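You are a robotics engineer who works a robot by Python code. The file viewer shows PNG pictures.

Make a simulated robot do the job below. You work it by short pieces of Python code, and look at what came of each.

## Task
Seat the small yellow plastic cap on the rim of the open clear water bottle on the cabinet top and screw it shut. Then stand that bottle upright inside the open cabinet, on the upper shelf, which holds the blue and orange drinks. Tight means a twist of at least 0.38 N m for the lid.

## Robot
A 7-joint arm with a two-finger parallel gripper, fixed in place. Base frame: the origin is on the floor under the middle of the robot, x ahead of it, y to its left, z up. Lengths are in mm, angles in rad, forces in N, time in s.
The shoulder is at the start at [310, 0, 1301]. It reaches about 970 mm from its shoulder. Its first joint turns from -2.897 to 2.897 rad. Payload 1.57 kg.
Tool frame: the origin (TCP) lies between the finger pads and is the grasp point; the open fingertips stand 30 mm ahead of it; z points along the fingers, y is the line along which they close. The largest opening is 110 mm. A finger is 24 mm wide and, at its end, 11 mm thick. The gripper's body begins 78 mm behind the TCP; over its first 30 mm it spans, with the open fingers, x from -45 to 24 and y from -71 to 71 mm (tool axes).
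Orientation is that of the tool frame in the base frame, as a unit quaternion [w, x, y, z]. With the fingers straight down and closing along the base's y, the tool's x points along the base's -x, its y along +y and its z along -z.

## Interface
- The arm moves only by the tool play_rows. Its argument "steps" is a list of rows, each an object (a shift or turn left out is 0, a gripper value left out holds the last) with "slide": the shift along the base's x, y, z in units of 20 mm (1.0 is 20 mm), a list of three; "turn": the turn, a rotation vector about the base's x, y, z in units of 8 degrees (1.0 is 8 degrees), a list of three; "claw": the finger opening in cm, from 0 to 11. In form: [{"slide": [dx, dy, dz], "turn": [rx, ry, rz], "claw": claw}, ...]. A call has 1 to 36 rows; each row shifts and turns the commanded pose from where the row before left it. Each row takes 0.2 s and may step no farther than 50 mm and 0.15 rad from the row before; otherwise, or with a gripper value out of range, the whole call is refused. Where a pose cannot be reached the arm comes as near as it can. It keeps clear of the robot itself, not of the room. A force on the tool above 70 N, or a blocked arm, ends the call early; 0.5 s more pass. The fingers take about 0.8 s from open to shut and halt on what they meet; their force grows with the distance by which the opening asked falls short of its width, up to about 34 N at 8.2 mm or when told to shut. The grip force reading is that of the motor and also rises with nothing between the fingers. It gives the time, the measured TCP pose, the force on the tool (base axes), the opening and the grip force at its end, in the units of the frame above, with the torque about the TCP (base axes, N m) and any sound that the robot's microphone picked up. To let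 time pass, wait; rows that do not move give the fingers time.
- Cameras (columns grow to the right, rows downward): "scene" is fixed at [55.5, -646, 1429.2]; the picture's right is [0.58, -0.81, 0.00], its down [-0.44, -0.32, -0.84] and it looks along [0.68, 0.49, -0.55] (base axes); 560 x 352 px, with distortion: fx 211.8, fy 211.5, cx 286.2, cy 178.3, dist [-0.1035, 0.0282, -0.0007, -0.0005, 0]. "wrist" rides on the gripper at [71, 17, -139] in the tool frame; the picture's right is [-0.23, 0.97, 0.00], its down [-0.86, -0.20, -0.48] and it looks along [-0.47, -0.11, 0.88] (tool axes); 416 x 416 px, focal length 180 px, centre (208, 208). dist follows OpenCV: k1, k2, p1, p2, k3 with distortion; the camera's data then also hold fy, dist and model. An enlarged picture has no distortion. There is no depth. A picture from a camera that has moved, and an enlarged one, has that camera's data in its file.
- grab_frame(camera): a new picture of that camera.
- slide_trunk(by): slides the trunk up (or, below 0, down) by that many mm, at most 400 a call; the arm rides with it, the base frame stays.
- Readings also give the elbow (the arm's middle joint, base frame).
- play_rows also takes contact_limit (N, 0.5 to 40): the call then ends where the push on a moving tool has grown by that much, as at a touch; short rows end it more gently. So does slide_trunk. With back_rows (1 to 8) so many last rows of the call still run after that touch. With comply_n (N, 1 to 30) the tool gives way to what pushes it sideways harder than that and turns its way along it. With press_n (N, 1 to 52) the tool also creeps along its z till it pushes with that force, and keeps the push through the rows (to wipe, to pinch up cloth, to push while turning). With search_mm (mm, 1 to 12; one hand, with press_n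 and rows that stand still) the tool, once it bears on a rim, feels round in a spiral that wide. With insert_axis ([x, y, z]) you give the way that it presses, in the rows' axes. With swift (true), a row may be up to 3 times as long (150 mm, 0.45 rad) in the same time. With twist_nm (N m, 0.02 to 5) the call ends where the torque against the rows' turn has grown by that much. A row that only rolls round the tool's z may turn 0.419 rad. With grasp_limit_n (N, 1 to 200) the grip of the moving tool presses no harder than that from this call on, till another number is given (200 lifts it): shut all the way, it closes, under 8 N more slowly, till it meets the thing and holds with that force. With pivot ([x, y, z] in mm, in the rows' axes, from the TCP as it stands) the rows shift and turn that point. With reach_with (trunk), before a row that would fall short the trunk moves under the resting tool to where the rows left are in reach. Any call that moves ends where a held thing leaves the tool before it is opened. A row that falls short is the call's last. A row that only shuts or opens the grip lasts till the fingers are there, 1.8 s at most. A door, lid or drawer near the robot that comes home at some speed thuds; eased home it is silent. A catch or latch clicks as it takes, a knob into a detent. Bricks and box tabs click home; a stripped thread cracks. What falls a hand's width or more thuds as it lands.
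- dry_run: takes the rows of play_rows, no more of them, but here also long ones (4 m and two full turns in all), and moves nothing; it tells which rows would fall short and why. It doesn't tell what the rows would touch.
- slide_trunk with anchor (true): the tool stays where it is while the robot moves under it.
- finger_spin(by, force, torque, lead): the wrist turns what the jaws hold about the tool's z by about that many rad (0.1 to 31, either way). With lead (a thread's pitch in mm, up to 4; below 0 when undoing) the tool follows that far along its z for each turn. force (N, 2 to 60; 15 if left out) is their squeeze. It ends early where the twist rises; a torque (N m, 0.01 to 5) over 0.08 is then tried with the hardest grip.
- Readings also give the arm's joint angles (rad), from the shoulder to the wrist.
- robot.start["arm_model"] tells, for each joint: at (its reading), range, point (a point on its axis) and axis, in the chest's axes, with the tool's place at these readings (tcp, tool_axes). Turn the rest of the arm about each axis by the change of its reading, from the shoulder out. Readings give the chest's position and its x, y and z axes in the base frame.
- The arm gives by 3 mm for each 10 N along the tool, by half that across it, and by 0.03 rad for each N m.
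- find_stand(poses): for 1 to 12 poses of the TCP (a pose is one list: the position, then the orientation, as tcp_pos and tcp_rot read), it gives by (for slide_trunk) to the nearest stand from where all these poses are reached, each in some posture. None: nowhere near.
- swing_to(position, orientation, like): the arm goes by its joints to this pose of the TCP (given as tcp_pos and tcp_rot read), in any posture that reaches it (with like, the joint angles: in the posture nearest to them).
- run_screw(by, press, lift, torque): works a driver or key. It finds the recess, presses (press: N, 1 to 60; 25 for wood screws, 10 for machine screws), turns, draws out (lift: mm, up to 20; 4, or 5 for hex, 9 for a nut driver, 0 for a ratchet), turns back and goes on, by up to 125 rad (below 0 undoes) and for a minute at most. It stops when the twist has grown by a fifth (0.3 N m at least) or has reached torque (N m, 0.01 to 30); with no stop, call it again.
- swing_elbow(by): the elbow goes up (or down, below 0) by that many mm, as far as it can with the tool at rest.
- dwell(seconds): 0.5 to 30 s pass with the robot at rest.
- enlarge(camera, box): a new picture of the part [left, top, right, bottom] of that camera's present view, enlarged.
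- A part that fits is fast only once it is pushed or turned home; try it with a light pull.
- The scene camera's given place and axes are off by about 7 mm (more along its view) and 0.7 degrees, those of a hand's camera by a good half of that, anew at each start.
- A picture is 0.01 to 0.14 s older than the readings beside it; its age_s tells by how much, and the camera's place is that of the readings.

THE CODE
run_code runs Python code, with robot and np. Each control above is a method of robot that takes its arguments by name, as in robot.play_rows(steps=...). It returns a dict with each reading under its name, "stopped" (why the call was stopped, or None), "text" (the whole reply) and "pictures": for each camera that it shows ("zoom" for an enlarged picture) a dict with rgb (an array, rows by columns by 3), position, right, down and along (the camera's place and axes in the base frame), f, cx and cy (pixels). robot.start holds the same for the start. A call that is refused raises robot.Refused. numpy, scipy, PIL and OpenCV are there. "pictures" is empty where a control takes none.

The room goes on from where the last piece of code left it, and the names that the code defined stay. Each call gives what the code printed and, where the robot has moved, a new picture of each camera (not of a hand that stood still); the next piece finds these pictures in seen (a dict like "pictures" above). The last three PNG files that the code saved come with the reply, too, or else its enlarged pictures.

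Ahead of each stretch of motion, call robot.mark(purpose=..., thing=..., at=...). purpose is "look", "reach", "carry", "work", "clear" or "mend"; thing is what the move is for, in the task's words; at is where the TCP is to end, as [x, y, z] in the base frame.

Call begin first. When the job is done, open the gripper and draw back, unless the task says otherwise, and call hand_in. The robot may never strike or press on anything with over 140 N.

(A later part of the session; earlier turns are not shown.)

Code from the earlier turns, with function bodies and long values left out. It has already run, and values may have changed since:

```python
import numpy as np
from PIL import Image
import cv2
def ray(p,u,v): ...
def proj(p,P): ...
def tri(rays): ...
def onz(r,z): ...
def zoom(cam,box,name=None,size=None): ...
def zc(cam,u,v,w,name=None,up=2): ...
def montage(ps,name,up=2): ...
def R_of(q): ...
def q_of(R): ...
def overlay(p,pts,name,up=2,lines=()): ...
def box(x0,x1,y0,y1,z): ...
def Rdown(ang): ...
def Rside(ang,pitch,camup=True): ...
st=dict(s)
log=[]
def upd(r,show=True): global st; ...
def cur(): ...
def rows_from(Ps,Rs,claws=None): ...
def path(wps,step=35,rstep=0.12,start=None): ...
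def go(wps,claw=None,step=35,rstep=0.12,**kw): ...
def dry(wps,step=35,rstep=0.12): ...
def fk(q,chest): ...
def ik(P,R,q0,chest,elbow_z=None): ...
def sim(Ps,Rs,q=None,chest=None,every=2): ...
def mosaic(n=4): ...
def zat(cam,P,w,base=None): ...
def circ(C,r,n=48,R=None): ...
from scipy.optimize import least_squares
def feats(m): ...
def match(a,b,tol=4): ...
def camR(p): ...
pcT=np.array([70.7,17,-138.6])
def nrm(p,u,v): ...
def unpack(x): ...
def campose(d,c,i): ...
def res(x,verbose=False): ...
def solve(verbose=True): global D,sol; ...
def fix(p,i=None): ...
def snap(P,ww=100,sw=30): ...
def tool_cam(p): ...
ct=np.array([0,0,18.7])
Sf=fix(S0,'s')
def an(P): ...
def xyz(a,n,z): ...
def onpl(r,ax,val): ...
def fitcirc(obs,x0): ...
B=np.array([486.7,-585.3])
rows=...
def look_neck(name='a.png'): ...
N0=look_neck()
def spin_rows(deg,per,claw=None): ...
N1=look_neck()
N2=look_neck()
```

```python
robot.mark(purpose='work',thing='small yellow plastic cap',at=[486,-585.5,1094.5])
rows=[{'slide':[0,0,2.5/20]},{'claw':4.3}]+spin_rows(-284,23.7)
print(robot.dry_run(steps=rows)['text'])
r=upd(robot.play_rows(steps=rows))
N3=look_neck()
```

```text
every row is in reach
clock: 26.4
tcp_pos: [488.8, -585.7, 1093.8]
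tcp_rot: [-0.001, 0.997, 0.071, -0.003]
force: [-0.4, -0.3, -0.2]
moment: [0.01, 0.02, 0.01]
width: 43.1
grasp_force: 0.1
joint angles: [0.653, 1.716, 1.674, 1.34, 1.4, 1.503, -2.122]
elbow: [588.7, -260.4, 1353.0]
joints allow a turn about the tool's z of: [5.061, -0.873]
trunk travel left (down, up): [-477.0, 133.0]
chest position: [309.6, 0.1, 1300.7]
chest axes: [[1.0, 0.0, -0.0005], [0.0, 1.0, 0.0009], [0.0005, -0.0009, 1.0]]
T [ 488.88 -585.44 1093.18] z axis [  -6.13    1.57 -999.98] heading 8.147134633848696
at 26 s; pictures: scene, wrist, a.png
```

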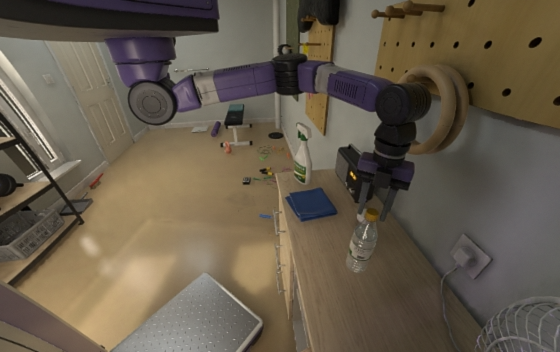

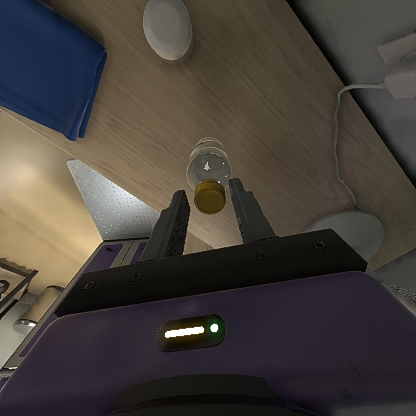

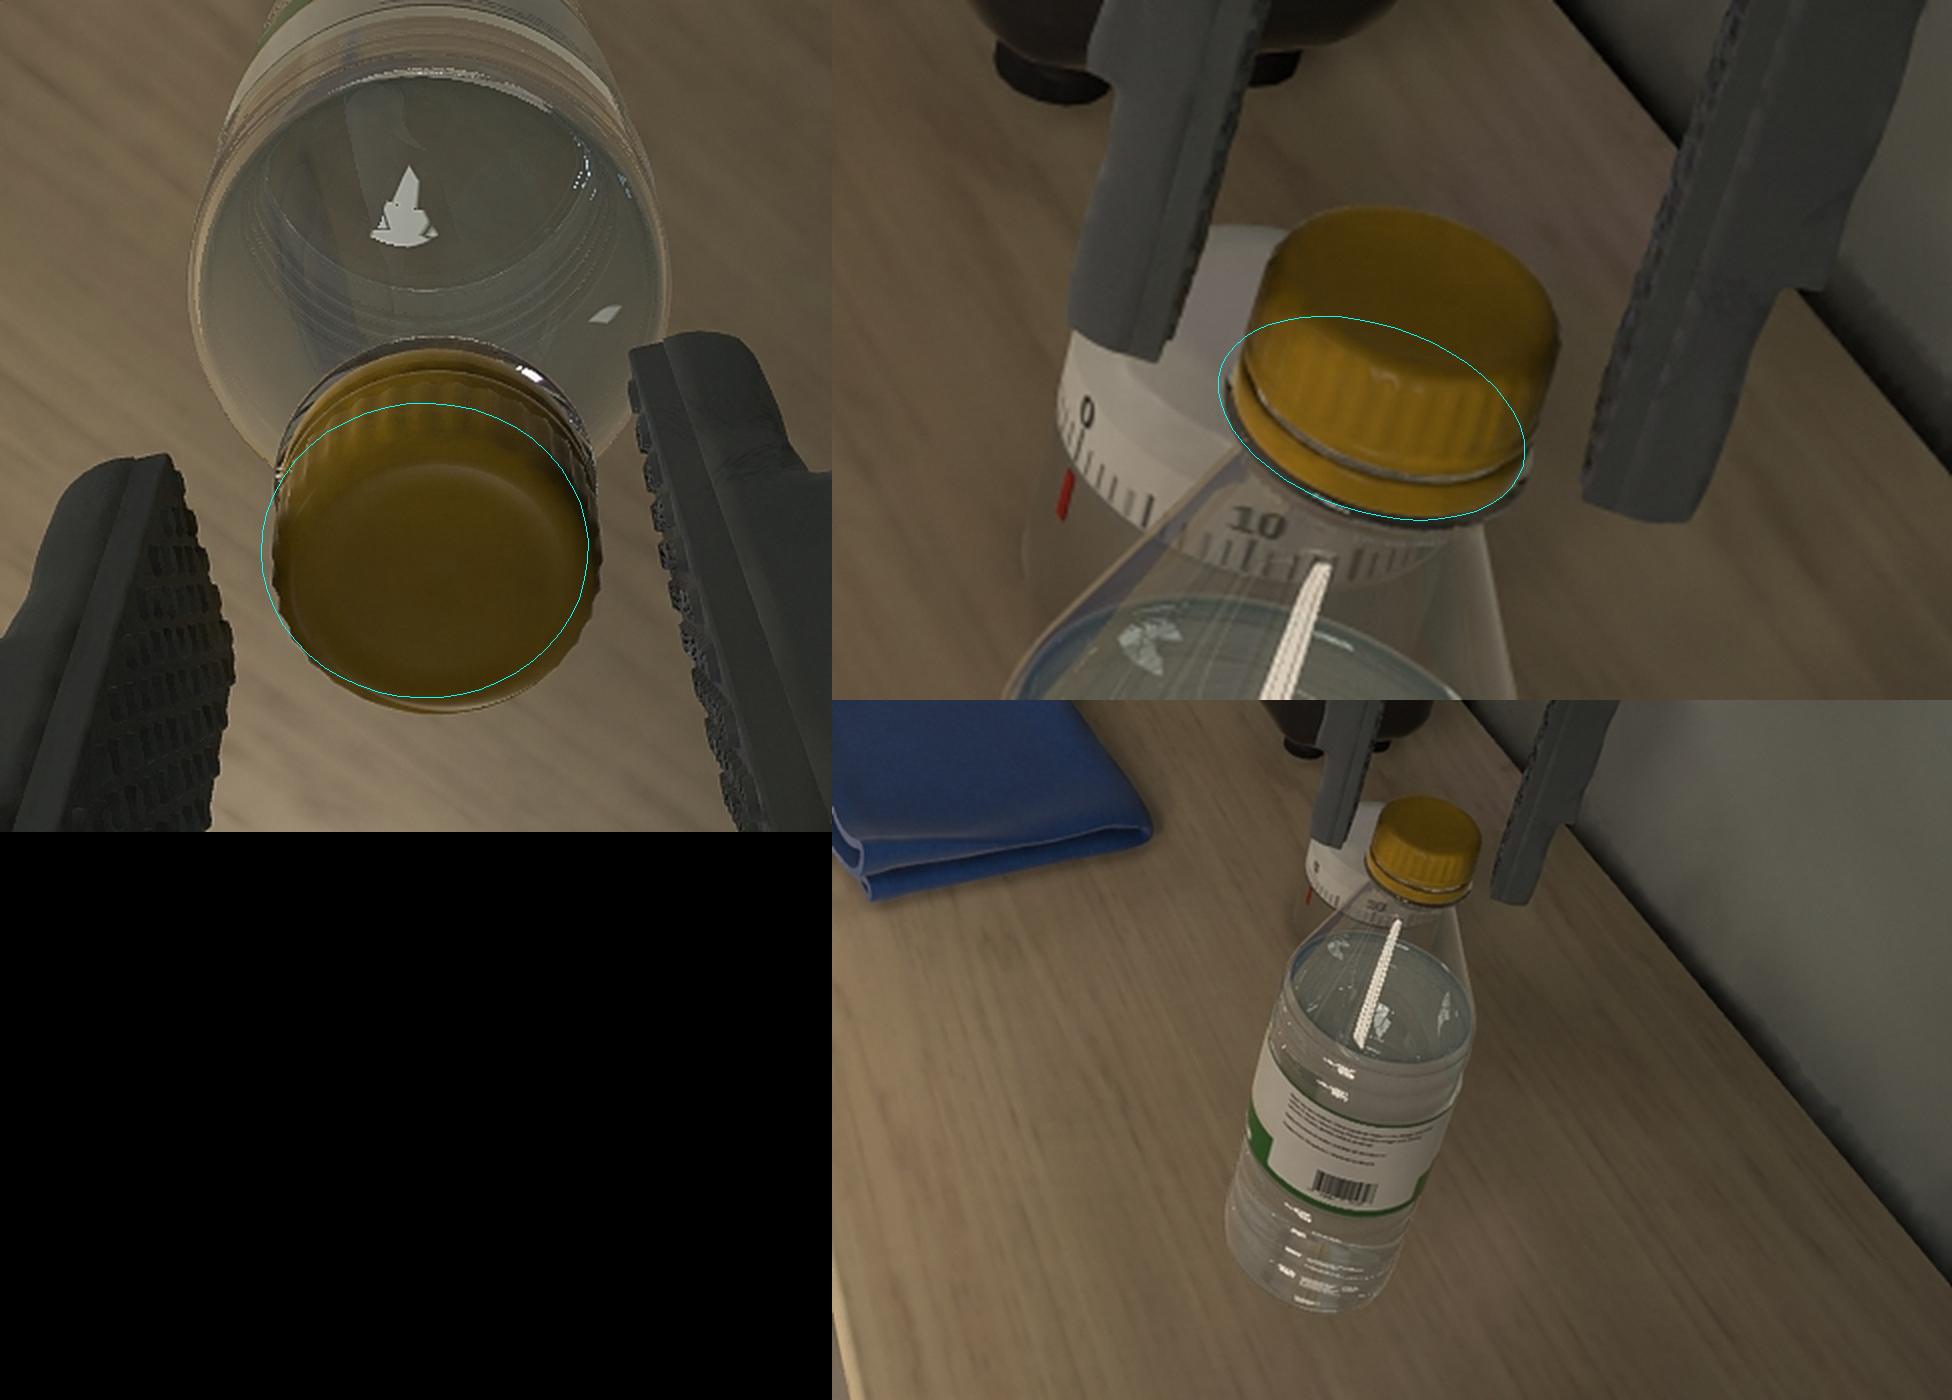

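```python
a,b,c=N3
pw=np.array([(279,440),(300,398),(340,362),(390,341),(435,335),(480,341),(530,362),(570,400),(592,445)])/2
ps=(np.array([(1228,400),(1245,450),(1285,488),(1340,516),(1410,530),(1470,524),(1510,503),(1531,468)])-[832,0])/2
def fitz(p,pts,z,x0,r=None):
    so=least_squares(lambda x:[np.linalg.norm(onz(ray(p,u,v),z)[:2]-x[:2])-(r or x[2]) for u,v in pts],x0);return so.x,so.fun
print(fitz(fix(b,'s'),ps,1054.9,[486,-585,16.4]))
print(fitz(tool_cam(a),pw,1093.3-1054.9,[0,0,16.4]))
T,R=cur();w=st['width']/2+0.92
for (u,v),sy in (((1160-832,362),-1),((1583-832,507),1)):
    print(onz(ray(fix(b,'s'),u/2,v/2),1063.3)-R.apply([-11.58,sy*w,30]))
print(fk(st['joint angles'],np.array(st['chest position']))[0])
for l in log[-5:]:
    p,rr,_,_=fk(l['joint angles'],np.array(l['chest position']));print(p,l['tcp_pos'],rr.apply([0,0,1000]))
```

```text
(array([ 485.18, -586.42,   16.14]), array([-0.25,  0.11,  0.2 ,  0.14, -0.12, -0.23, -0.13,  0.28]))
(array([-1.9 ,  0.74, 16.78]), array([-0.07,  0.1 ,  0.05, -0.05, -0.03, -0.05,  0.06,  0.03, -0.02]))
[ 486.28 -585.57 1093.18]
[ 484.78 -585.76 1093.29]
[ 484.84 -584.27 1094.13]
[ 484.35 -583.78 1116.23] [486.0, -584.4, 1113.7] [    0.37    -1.94 -1000.  ]
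[ 485.   -584.91 1099.72] [487.0, -585.2, 1098.2] [   -0.16    -1.5  -1000.  ]
[ 485.33 -585.23 1097.8 ] [485.9, -585.7, 1096.7] [  10.75   -1.07 -999.94]
[ 483.64 -585.37 1096.85] [485.5, -586.0, 1094.4] [ -10.53   -7.94 -999.91]
[ 484.84 -584.27 1094.13] [488.8, -585.7, 1093.8] [  -5.2     0.31 -999.99]
at 26 s; pictures: none, as the robot has not moved
```

```python
T,R=cur();d=R.apply([-1.6,0.8,-0.7])
rv=np.degrees((Rdown(8.15)*R.inv()).as_rotvec())/8*0.7
r=upd(robot.play_rows(steps=[{'slide':list(d/20),'turn':list(rv),'claw':3.8},{'claw':0}],grasp_limit_n=200))
r=upd(robot.play_rows(steps=[{}]*4,press_n=35))
N4=look_neck()
```

```text
clock: 27.2
tcp_pos: [485.5, -586.7, 1093.9]
tcp_rot: [-0.002, 0.997, 0.071, -0.002]
force: [0.2, 0.1, 1.6]
moment: [0.02, 0.0, 0.02]
width: 30.6
grasp_force: 33.7
joint angles: [0.66, 1.717, 1.676, 1.333, 1.4, 1.508, -2.122]
elbow: [584.0, -261.7, 1355.2]
joints allow a turn about the tool's z of: [5.061, -0.873]
trunk travel left (down, up): [-477.0, 133.0]
chest position: [309.6, 0.2, 1300.7]
chest axes: [[1.0, 0.0, -0.0005], [0.0, 1.0, 0.0008], [0.0005, -0.0008, 1.0]]
clock: 28.2
tcp_pos: [485.8, -586.6, 1093.7]
tcp_rot: [0.0, 0.998, 0.071, -0.001]
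force: [1.9, 3.1, 35.4]
mean force: [1.6, 1.78, 21.73]
moment: [0.21, 0.13, -0.05]
width: 30.6
grasp_force: 33.9
joint angles: [0.661, 1.714, 1.677, 1.33, 1.403, 1.503, -2.119]
elbow: [585.1, -262.0, 1352.4]
joints allow a turn about the tool's z of: [5.061, -0.873]
trunk travel left (down, up): [-477.0, 133.0]
chest position: [309.8, 1.1, 1302.3]
chest axes: [[1.0, 0.0, -0.0001], [0.0, 1.0, -0.0004], [0.0001, 0.0004, 1.0]]
T [ 486.91 -587.1  1093.57] z axis [   -1.99    -0.14 -1000.  ] heading 8.138601470212102
at 28 s; pictures: scene, wrist, a.png
```

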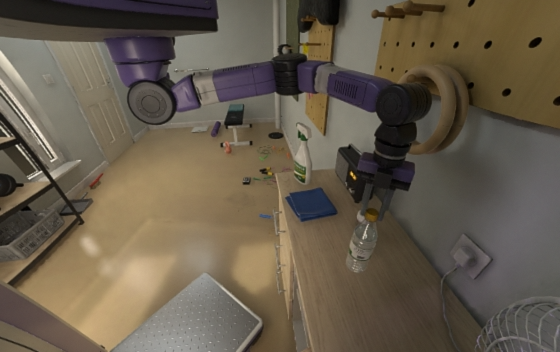

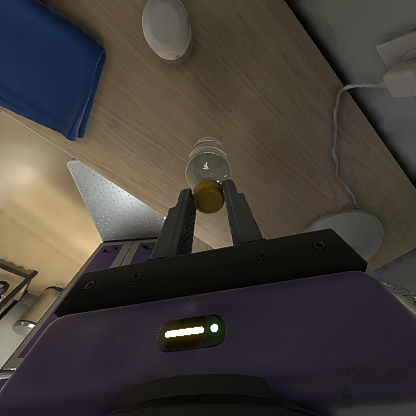

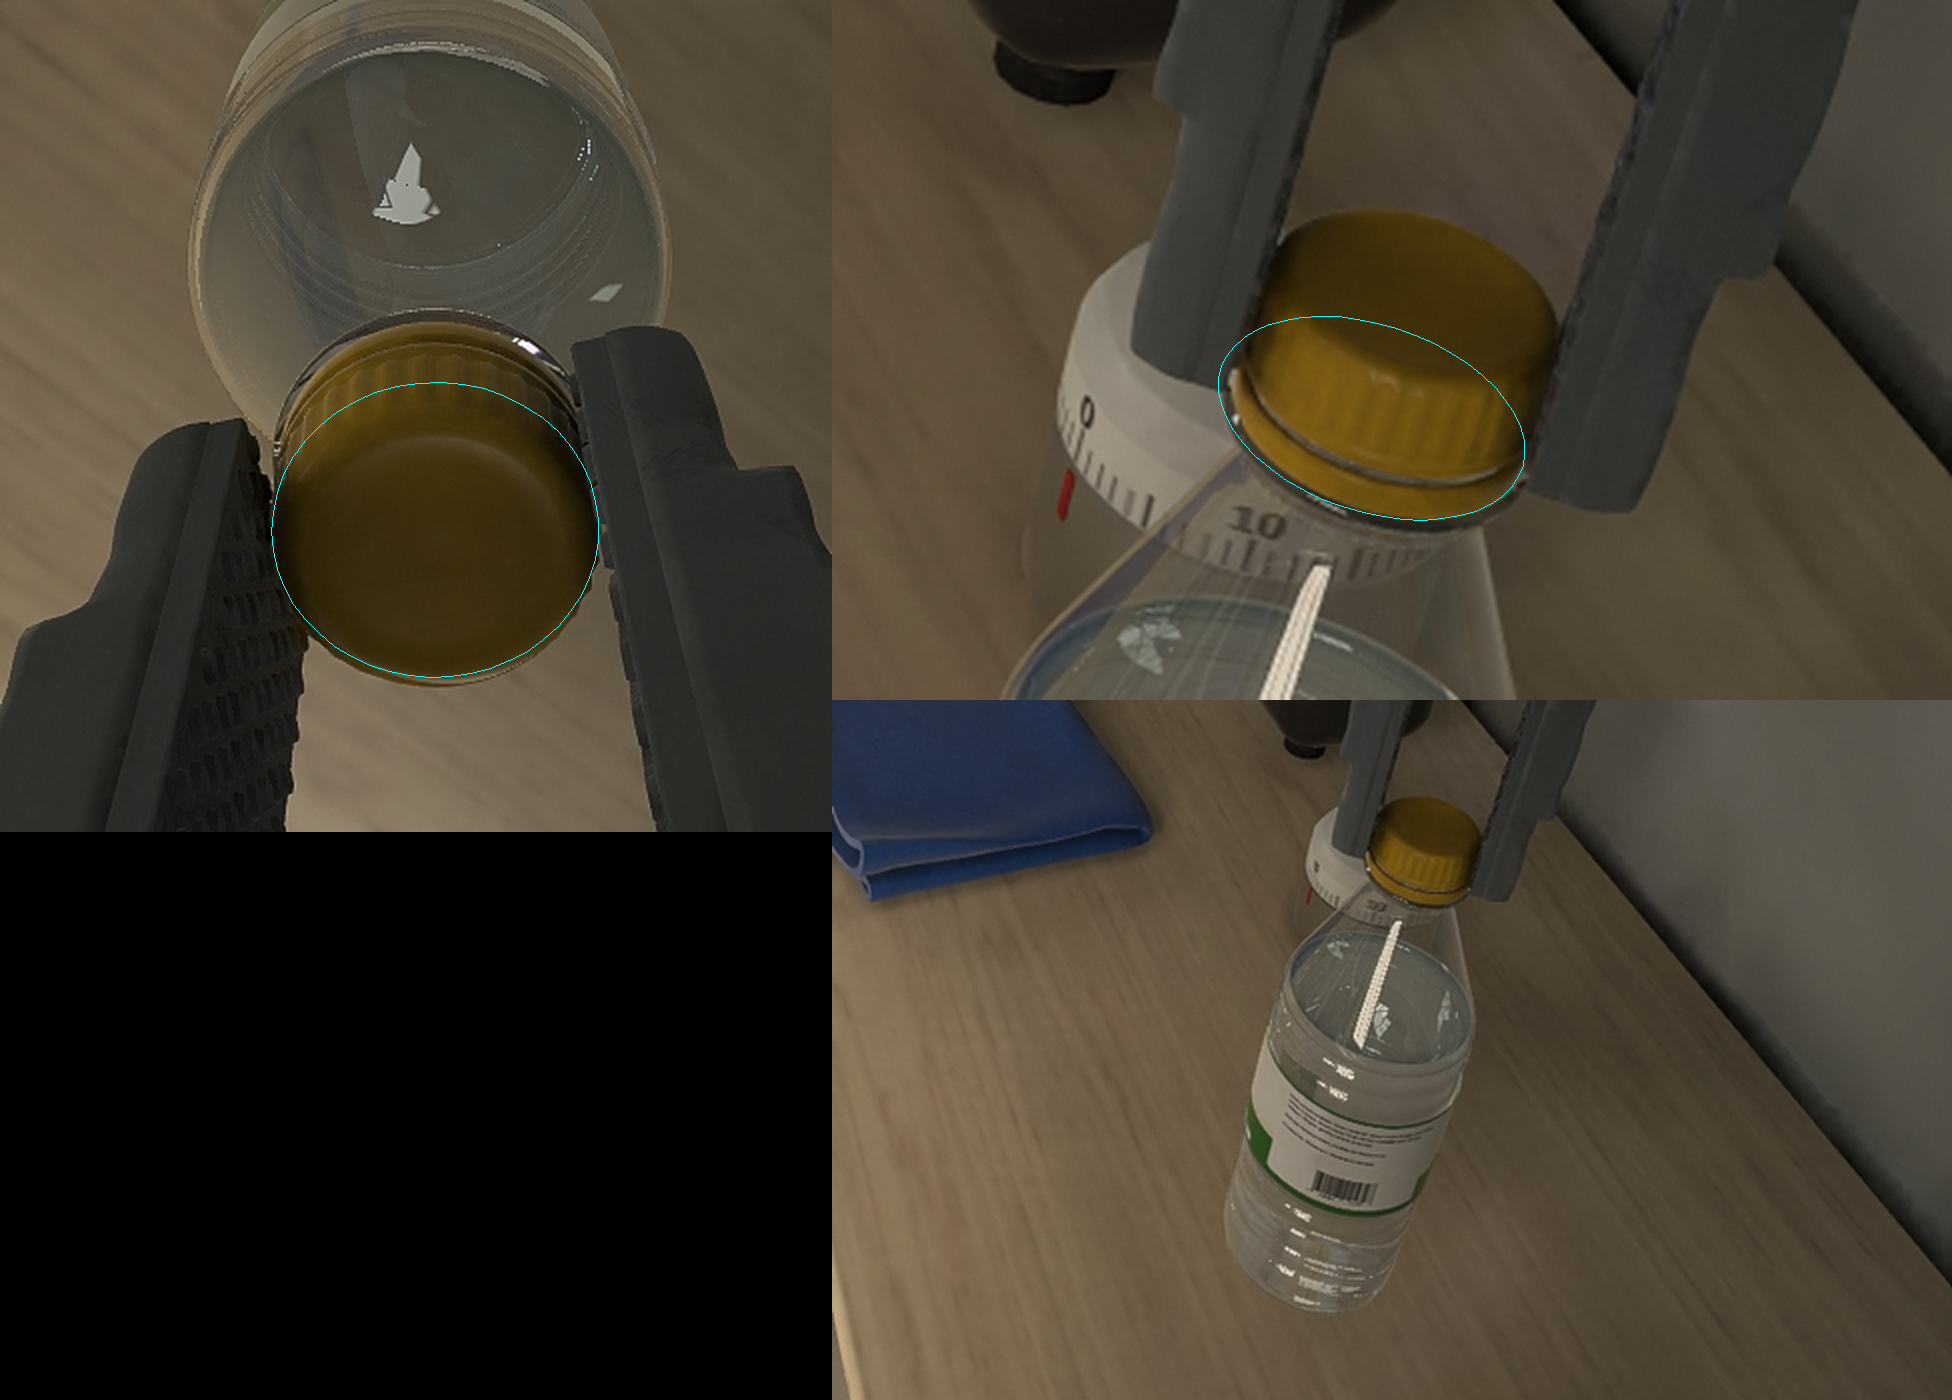

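```python
r=upd(robot.play_rows(steps=spin_rows(40,4),press_n=40,twist_nm=0.55))
N5=look_neck()
```

```text
clock: 33.0
tcp_pos: [484.1, -587.2, 1089.5]
tcp_rot: [0.003, 0.964, -0.267, 0.002]
force: [0.2, 1.2, 39.6]
moment: [0.09, 0.05, 0.4]
width: 30.6
grasp_force: 34.2
joint angles: [0.658, 1.695, 1.66, 1.339, 1.433, 1.508, -1.449]
elbow: [585.4, -262.8, 1345.5]
joints allow a turn about the tool's z of: [4.363, -1.571]
trunk travel left (down, up): [-477.0, 133.0]
chest position: [309.6, 1.1, 1302.1]
chest axes: [[1.0, 0.0, 0.0001], [0.0, 1.0, -0.0005], [-0.0001, 0.0005, 1.0]]
T [ 485.67 -587.45 1088.87] z axis [   2.25   -6.85 -999.97] heading -30.961635321634187
at 33 s; pictures: scene, wrist, a.png
```

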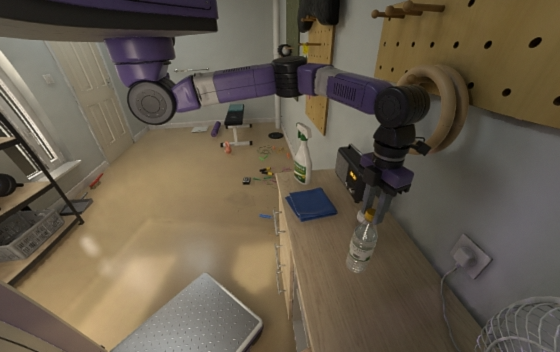

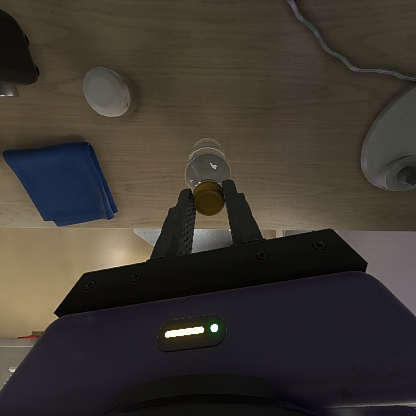

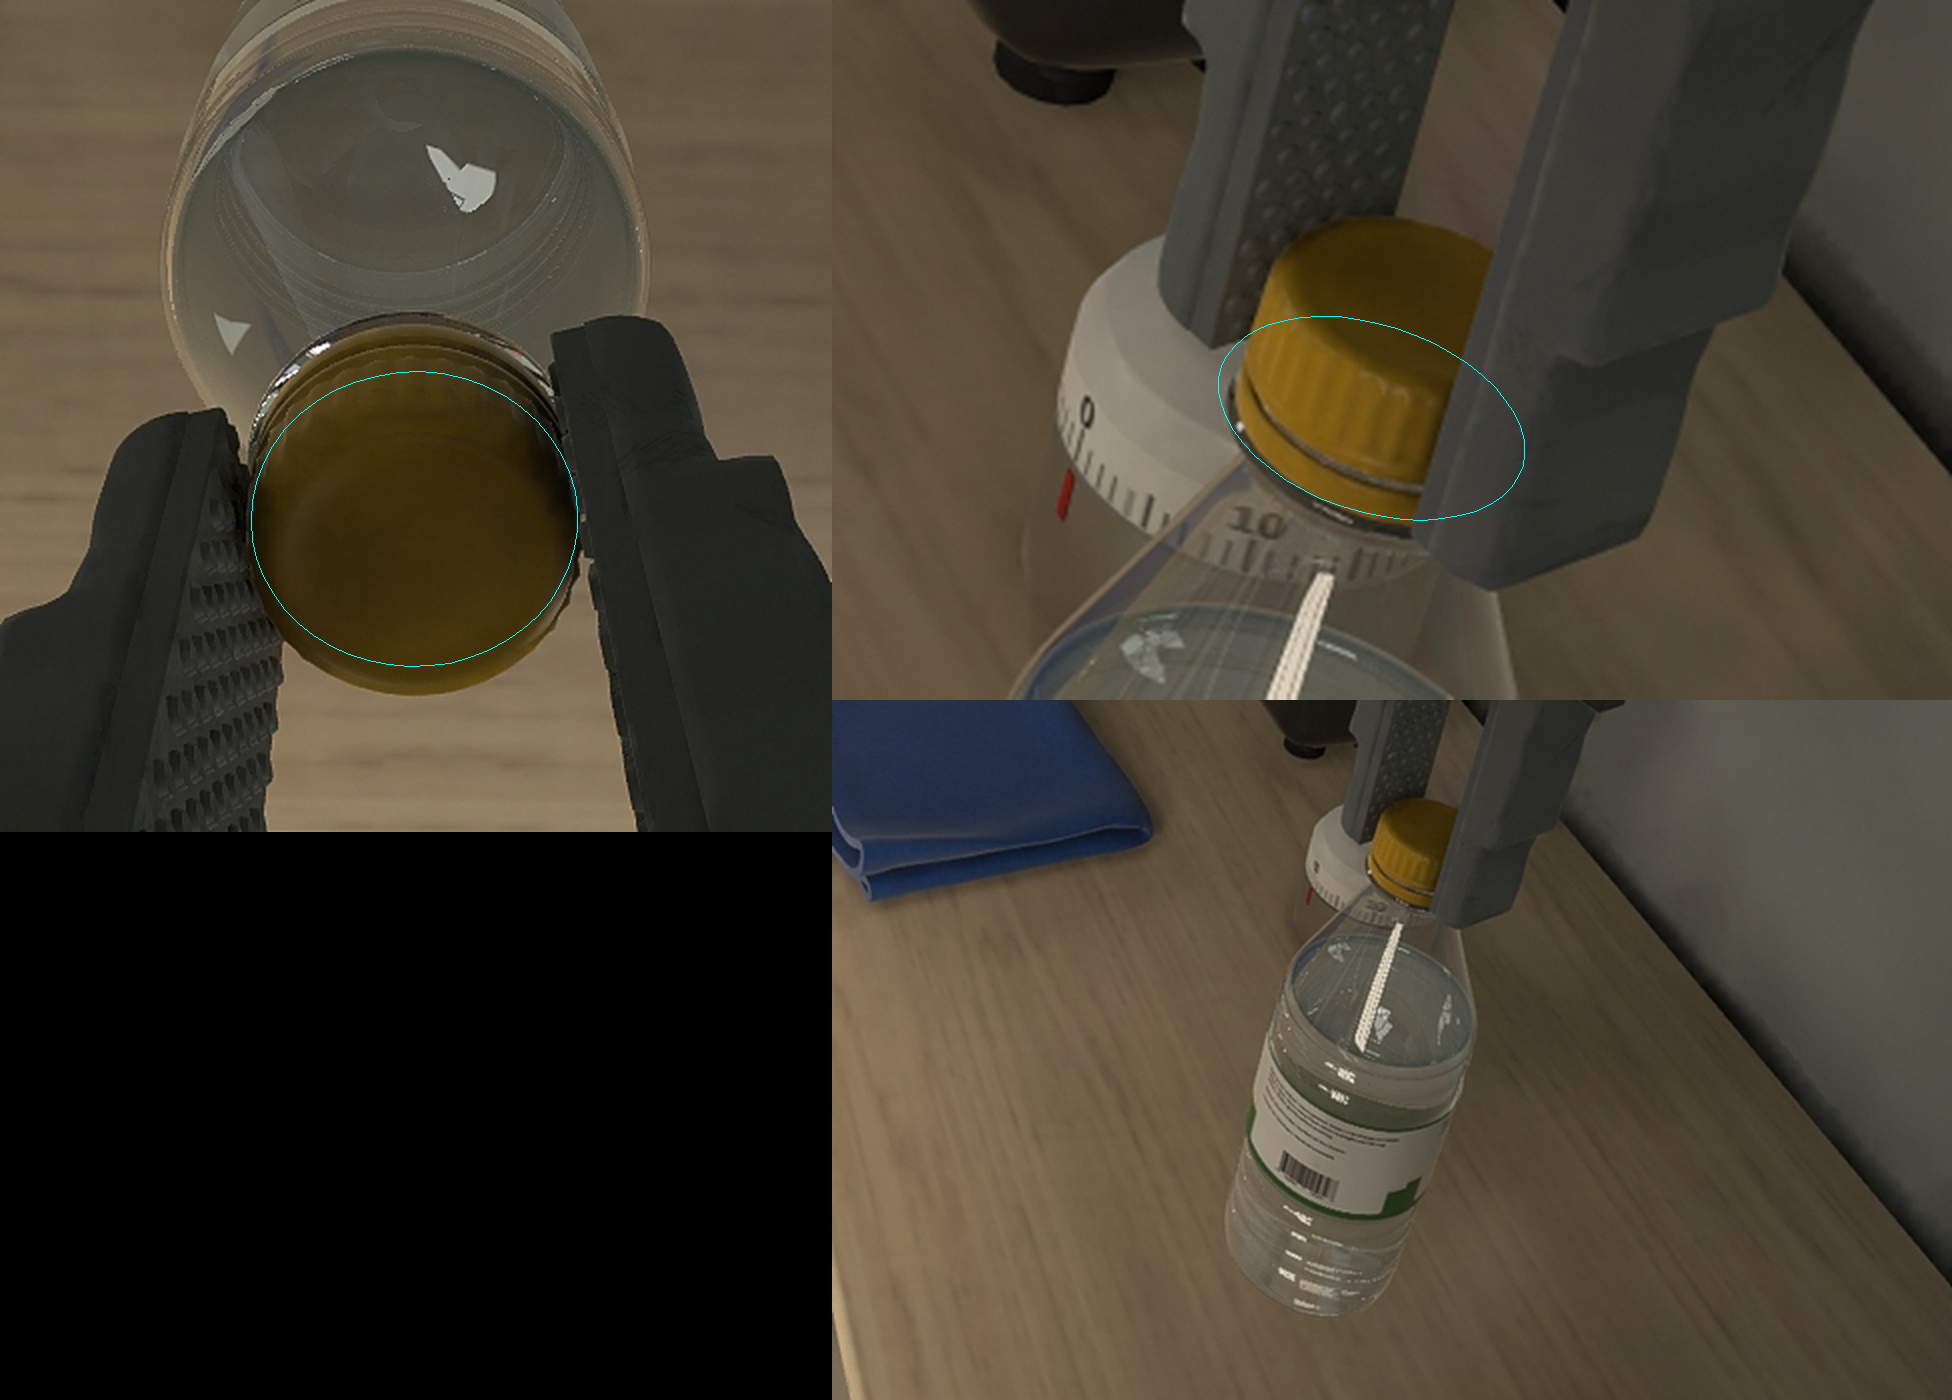

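```python
g=robot.enlarge(camera='wrist',box=[168,146,248,226]);print(g['text'])
a=g['pictures']['zoom']
overlay(tool_cam(a),[],'a.png',2,[circ(ct+[-0.3,0,1.5],15.3),circ(ct+[-0.3,0,1.5-6],15.3)])
```

```text
5.20 times; it has an f, cx and cy of its own
at 33 s; pictures: a.png
```

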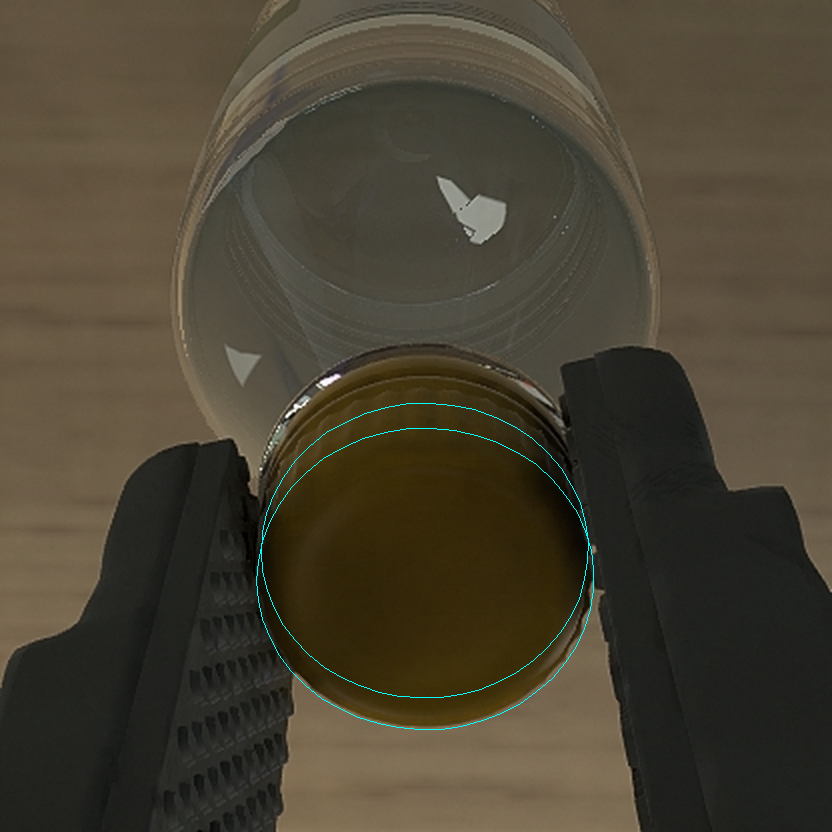

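```python
def unwrap(p,C,r,zs,angs):
    A,Z=np.meshgrid(np.radians(angs),zs)
    P=np.c_[C[0]+r*np.cos(A).ravel(),C[1]+r*np.sin(A).ravel(),Z.ravel()]
    uv=proj(p,P).reshape(A.shape+(2,)).astype(np.float32)-0.5
    return cv2.remap(p['rgb'],uv[...,0],uv[...,1],cv2.INTER_CUBIC)
angs=np.arange(110,270,0.125)
Cs=[(486.7,-585.3),(486.9,-585.9),(485.2,-586.4),(485.2,-586.4),(485.0,-586.5),(484.2,-587.0)]
rowsim=[unwrap(fix(N[2],'s'),C,32,np.arange(975,900,-0.4),angs) for N,C in zip((N0,N1,N2,N3,N4,N5),Cs)]
Image.fromarray(np.vstack(rowsim)).save('a.png')
def enh(x):
    g=x.astype(float).mean(2);g=g/cv2.GaussianBlur(g,(0,0),40);return np.clip(128+(g-1)*500,0,255).astype(np.uint8)
rowsim=[enh(unwrap(fix(N[1],'s'),C,15.3,np.arange(1080,1054,-0.125),angs)) for N,C in zip((N0,N1,N2,N3,N4,N5),Cs)]
Image.fromarray(np.vstack(rowsim)).save('b.png')
overlay(fix(N5[2],'s'),[],'c.png',3,[circ([484.2,-587,z],32) for z in (865,910,965,995)])
```

```text
at 33 s; pictures: a.png, b.png, c.png
```

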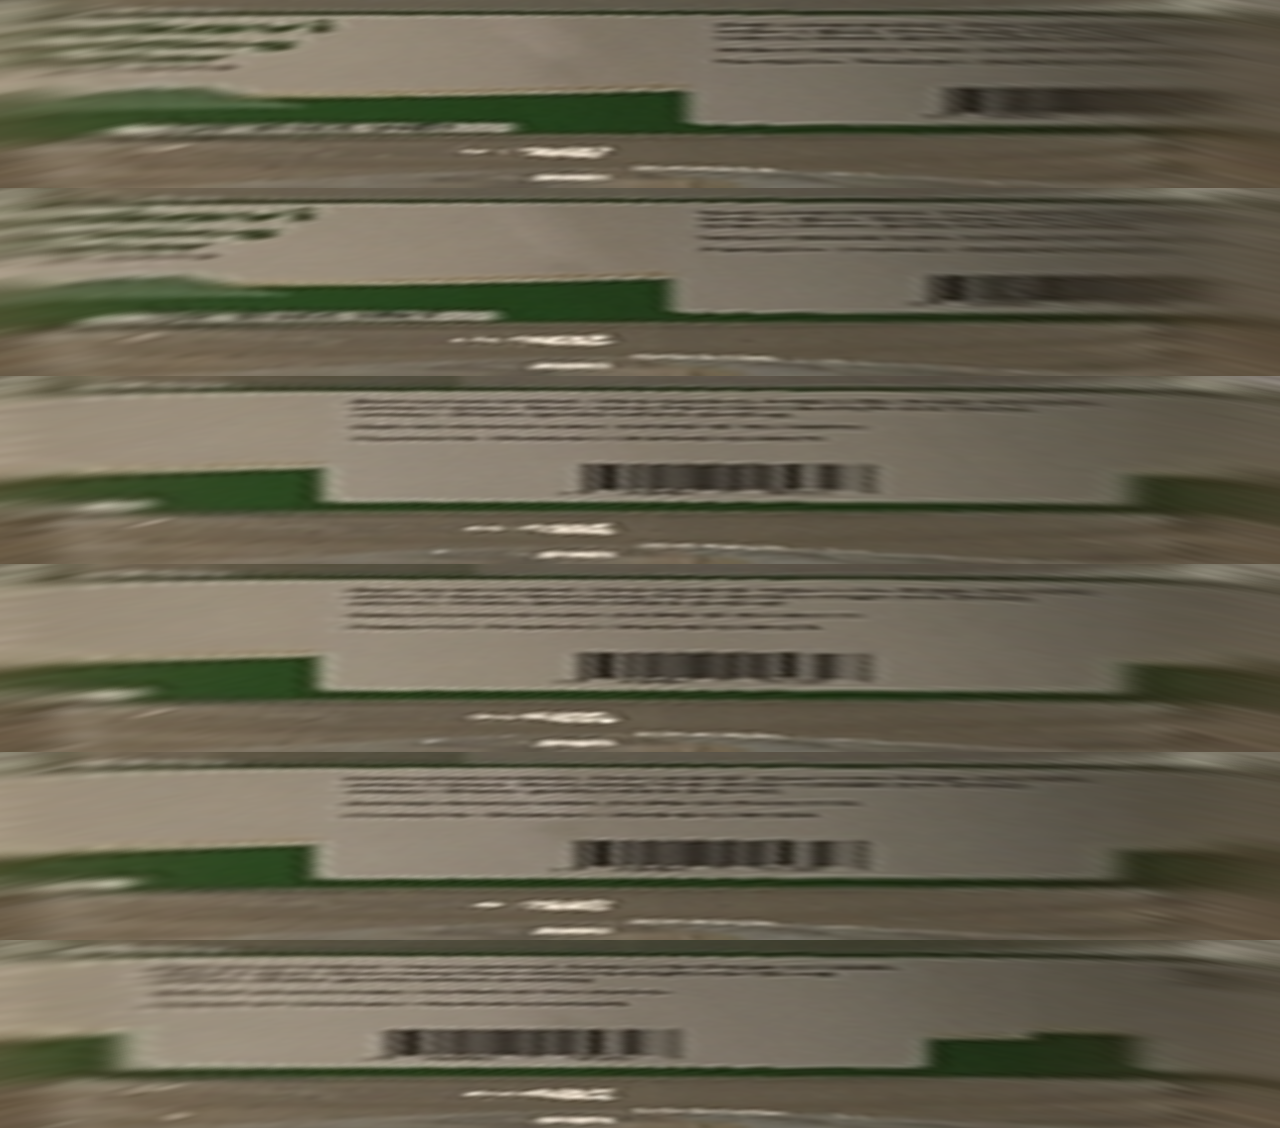

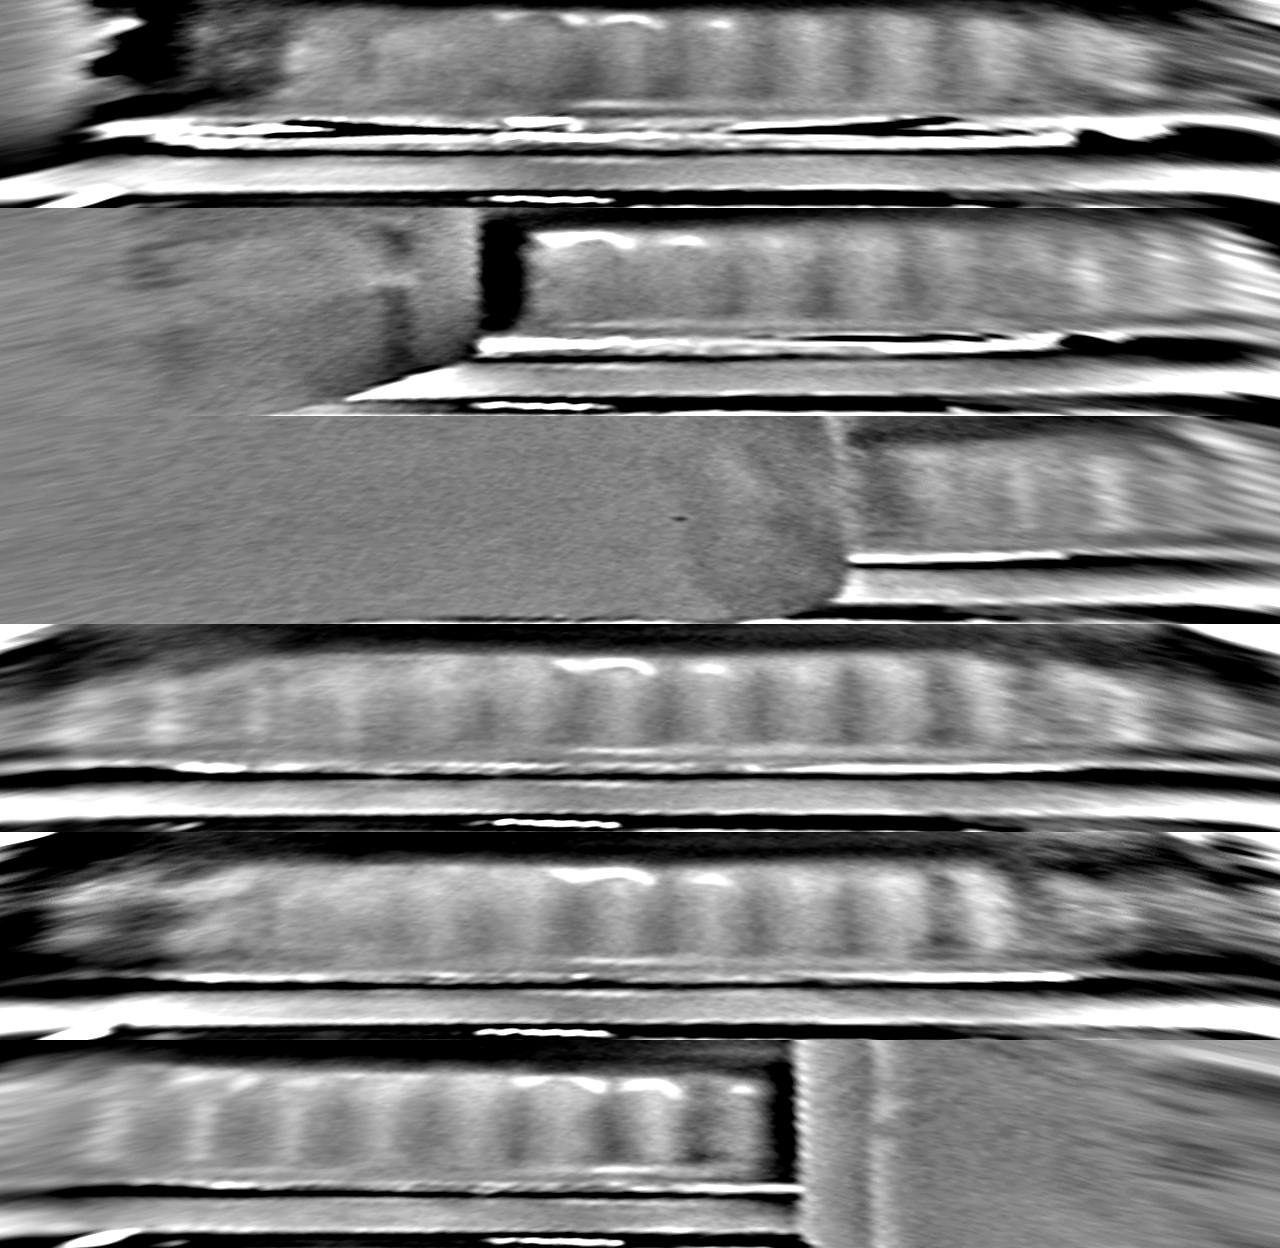

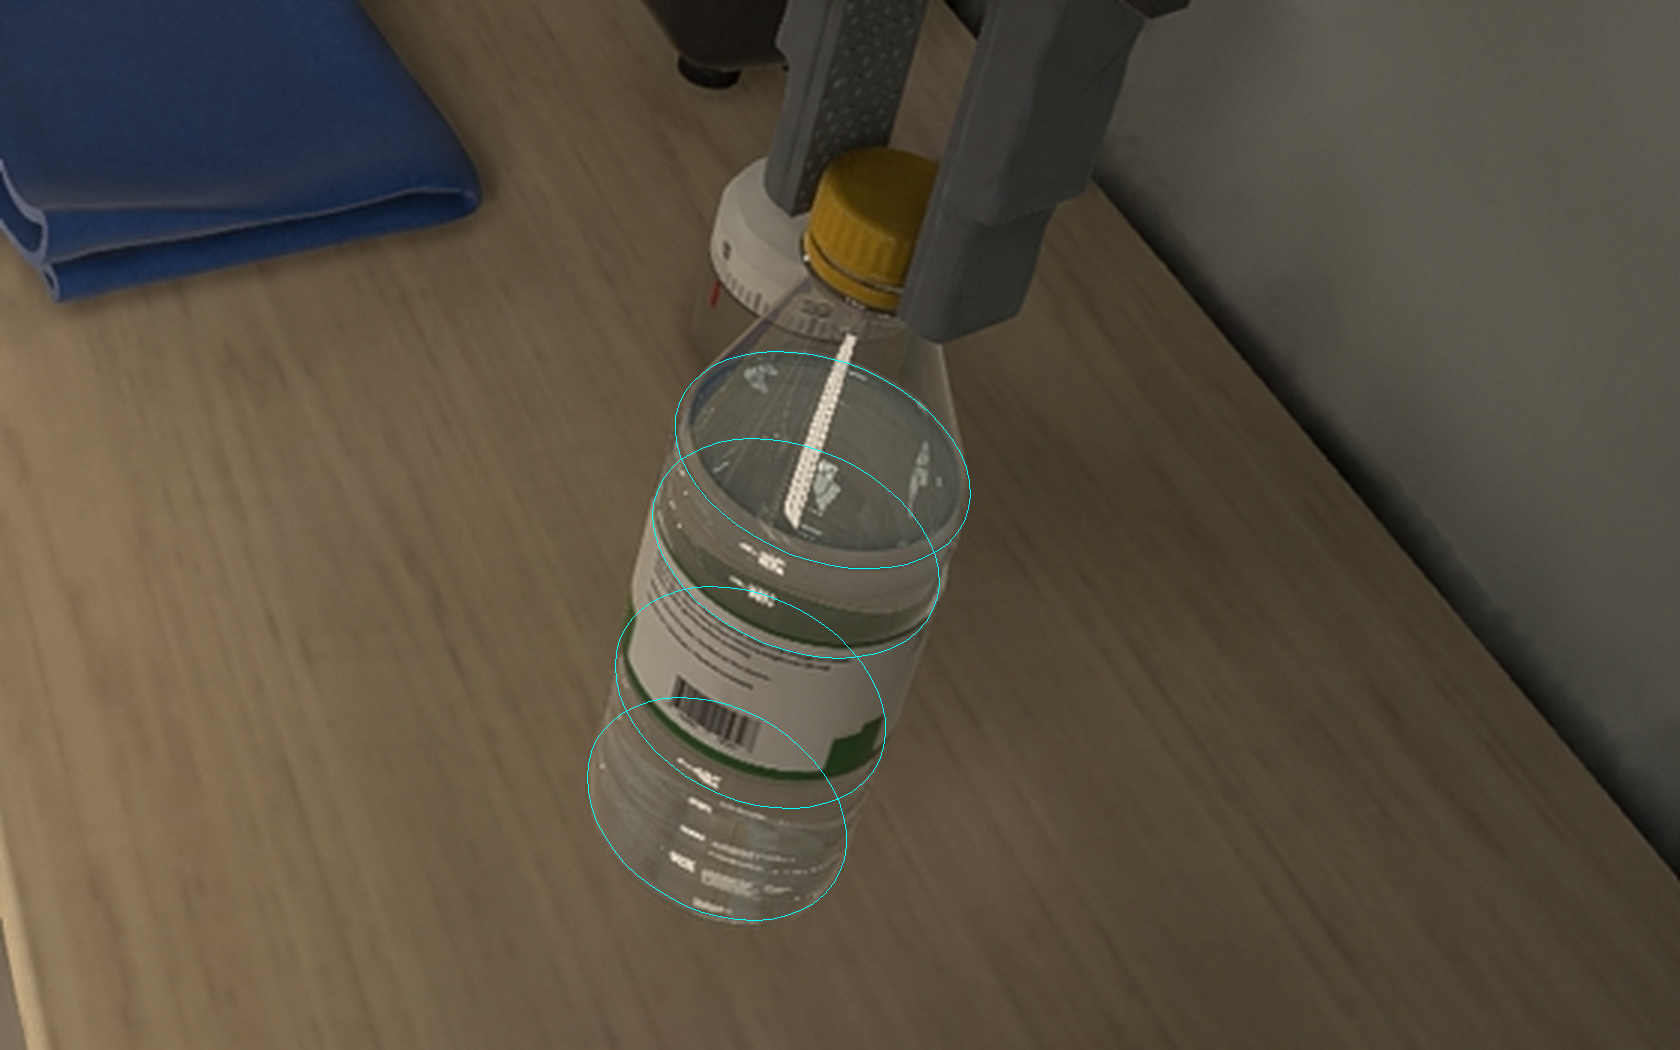

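```python
robot.mark(purpose='work',thing='small yellow plastic cap',at=[484.3,-587,1096])
rows=[{'slide':[0,0,6/20],'turn':[0,0,0.8/8]},{'slide':[0,0,6/20]},{},{'claw':3.8},{'slide':[0,0,7.2/20]}]
r=upd(robot.play_rows(steps=rows))
N6=look_neck()
```

```text
clock: 34.6
tcp_pos: [484.4, -587.0, 1088.6]
tcp_rot: [-0.002, 0.964, -0.267, -0.001]
force: [-0.5, 0.0, -0.2]
moment: [-0.01, 0.01, 0.01]
width: 38.6
grasp_force: 0.0
joint angles: [0.661, 1.698, 1.662, 1.335, 1.422, 1.517, -1.443]
elbow: [584.6, -263.9, 1348.6]
joints allow a turn about the tool's z of: [4.363, -1.571]
trunk travel left (down, up): [-477.0, 133.0]
chest position: [310.7, -1.0, 1302.2]
chest axes: [[1.0, 0.0, -0.0005], [0.0, 1.0, 0.0009], [0.0005, -0.0009, 1.0]]
T [ 484.3  -586.87 1088.38] z axis [  -0.86    4.39 -999.99] heading -30.962087064900157
at 35 s; pictures: scene, wrist, a.png
```

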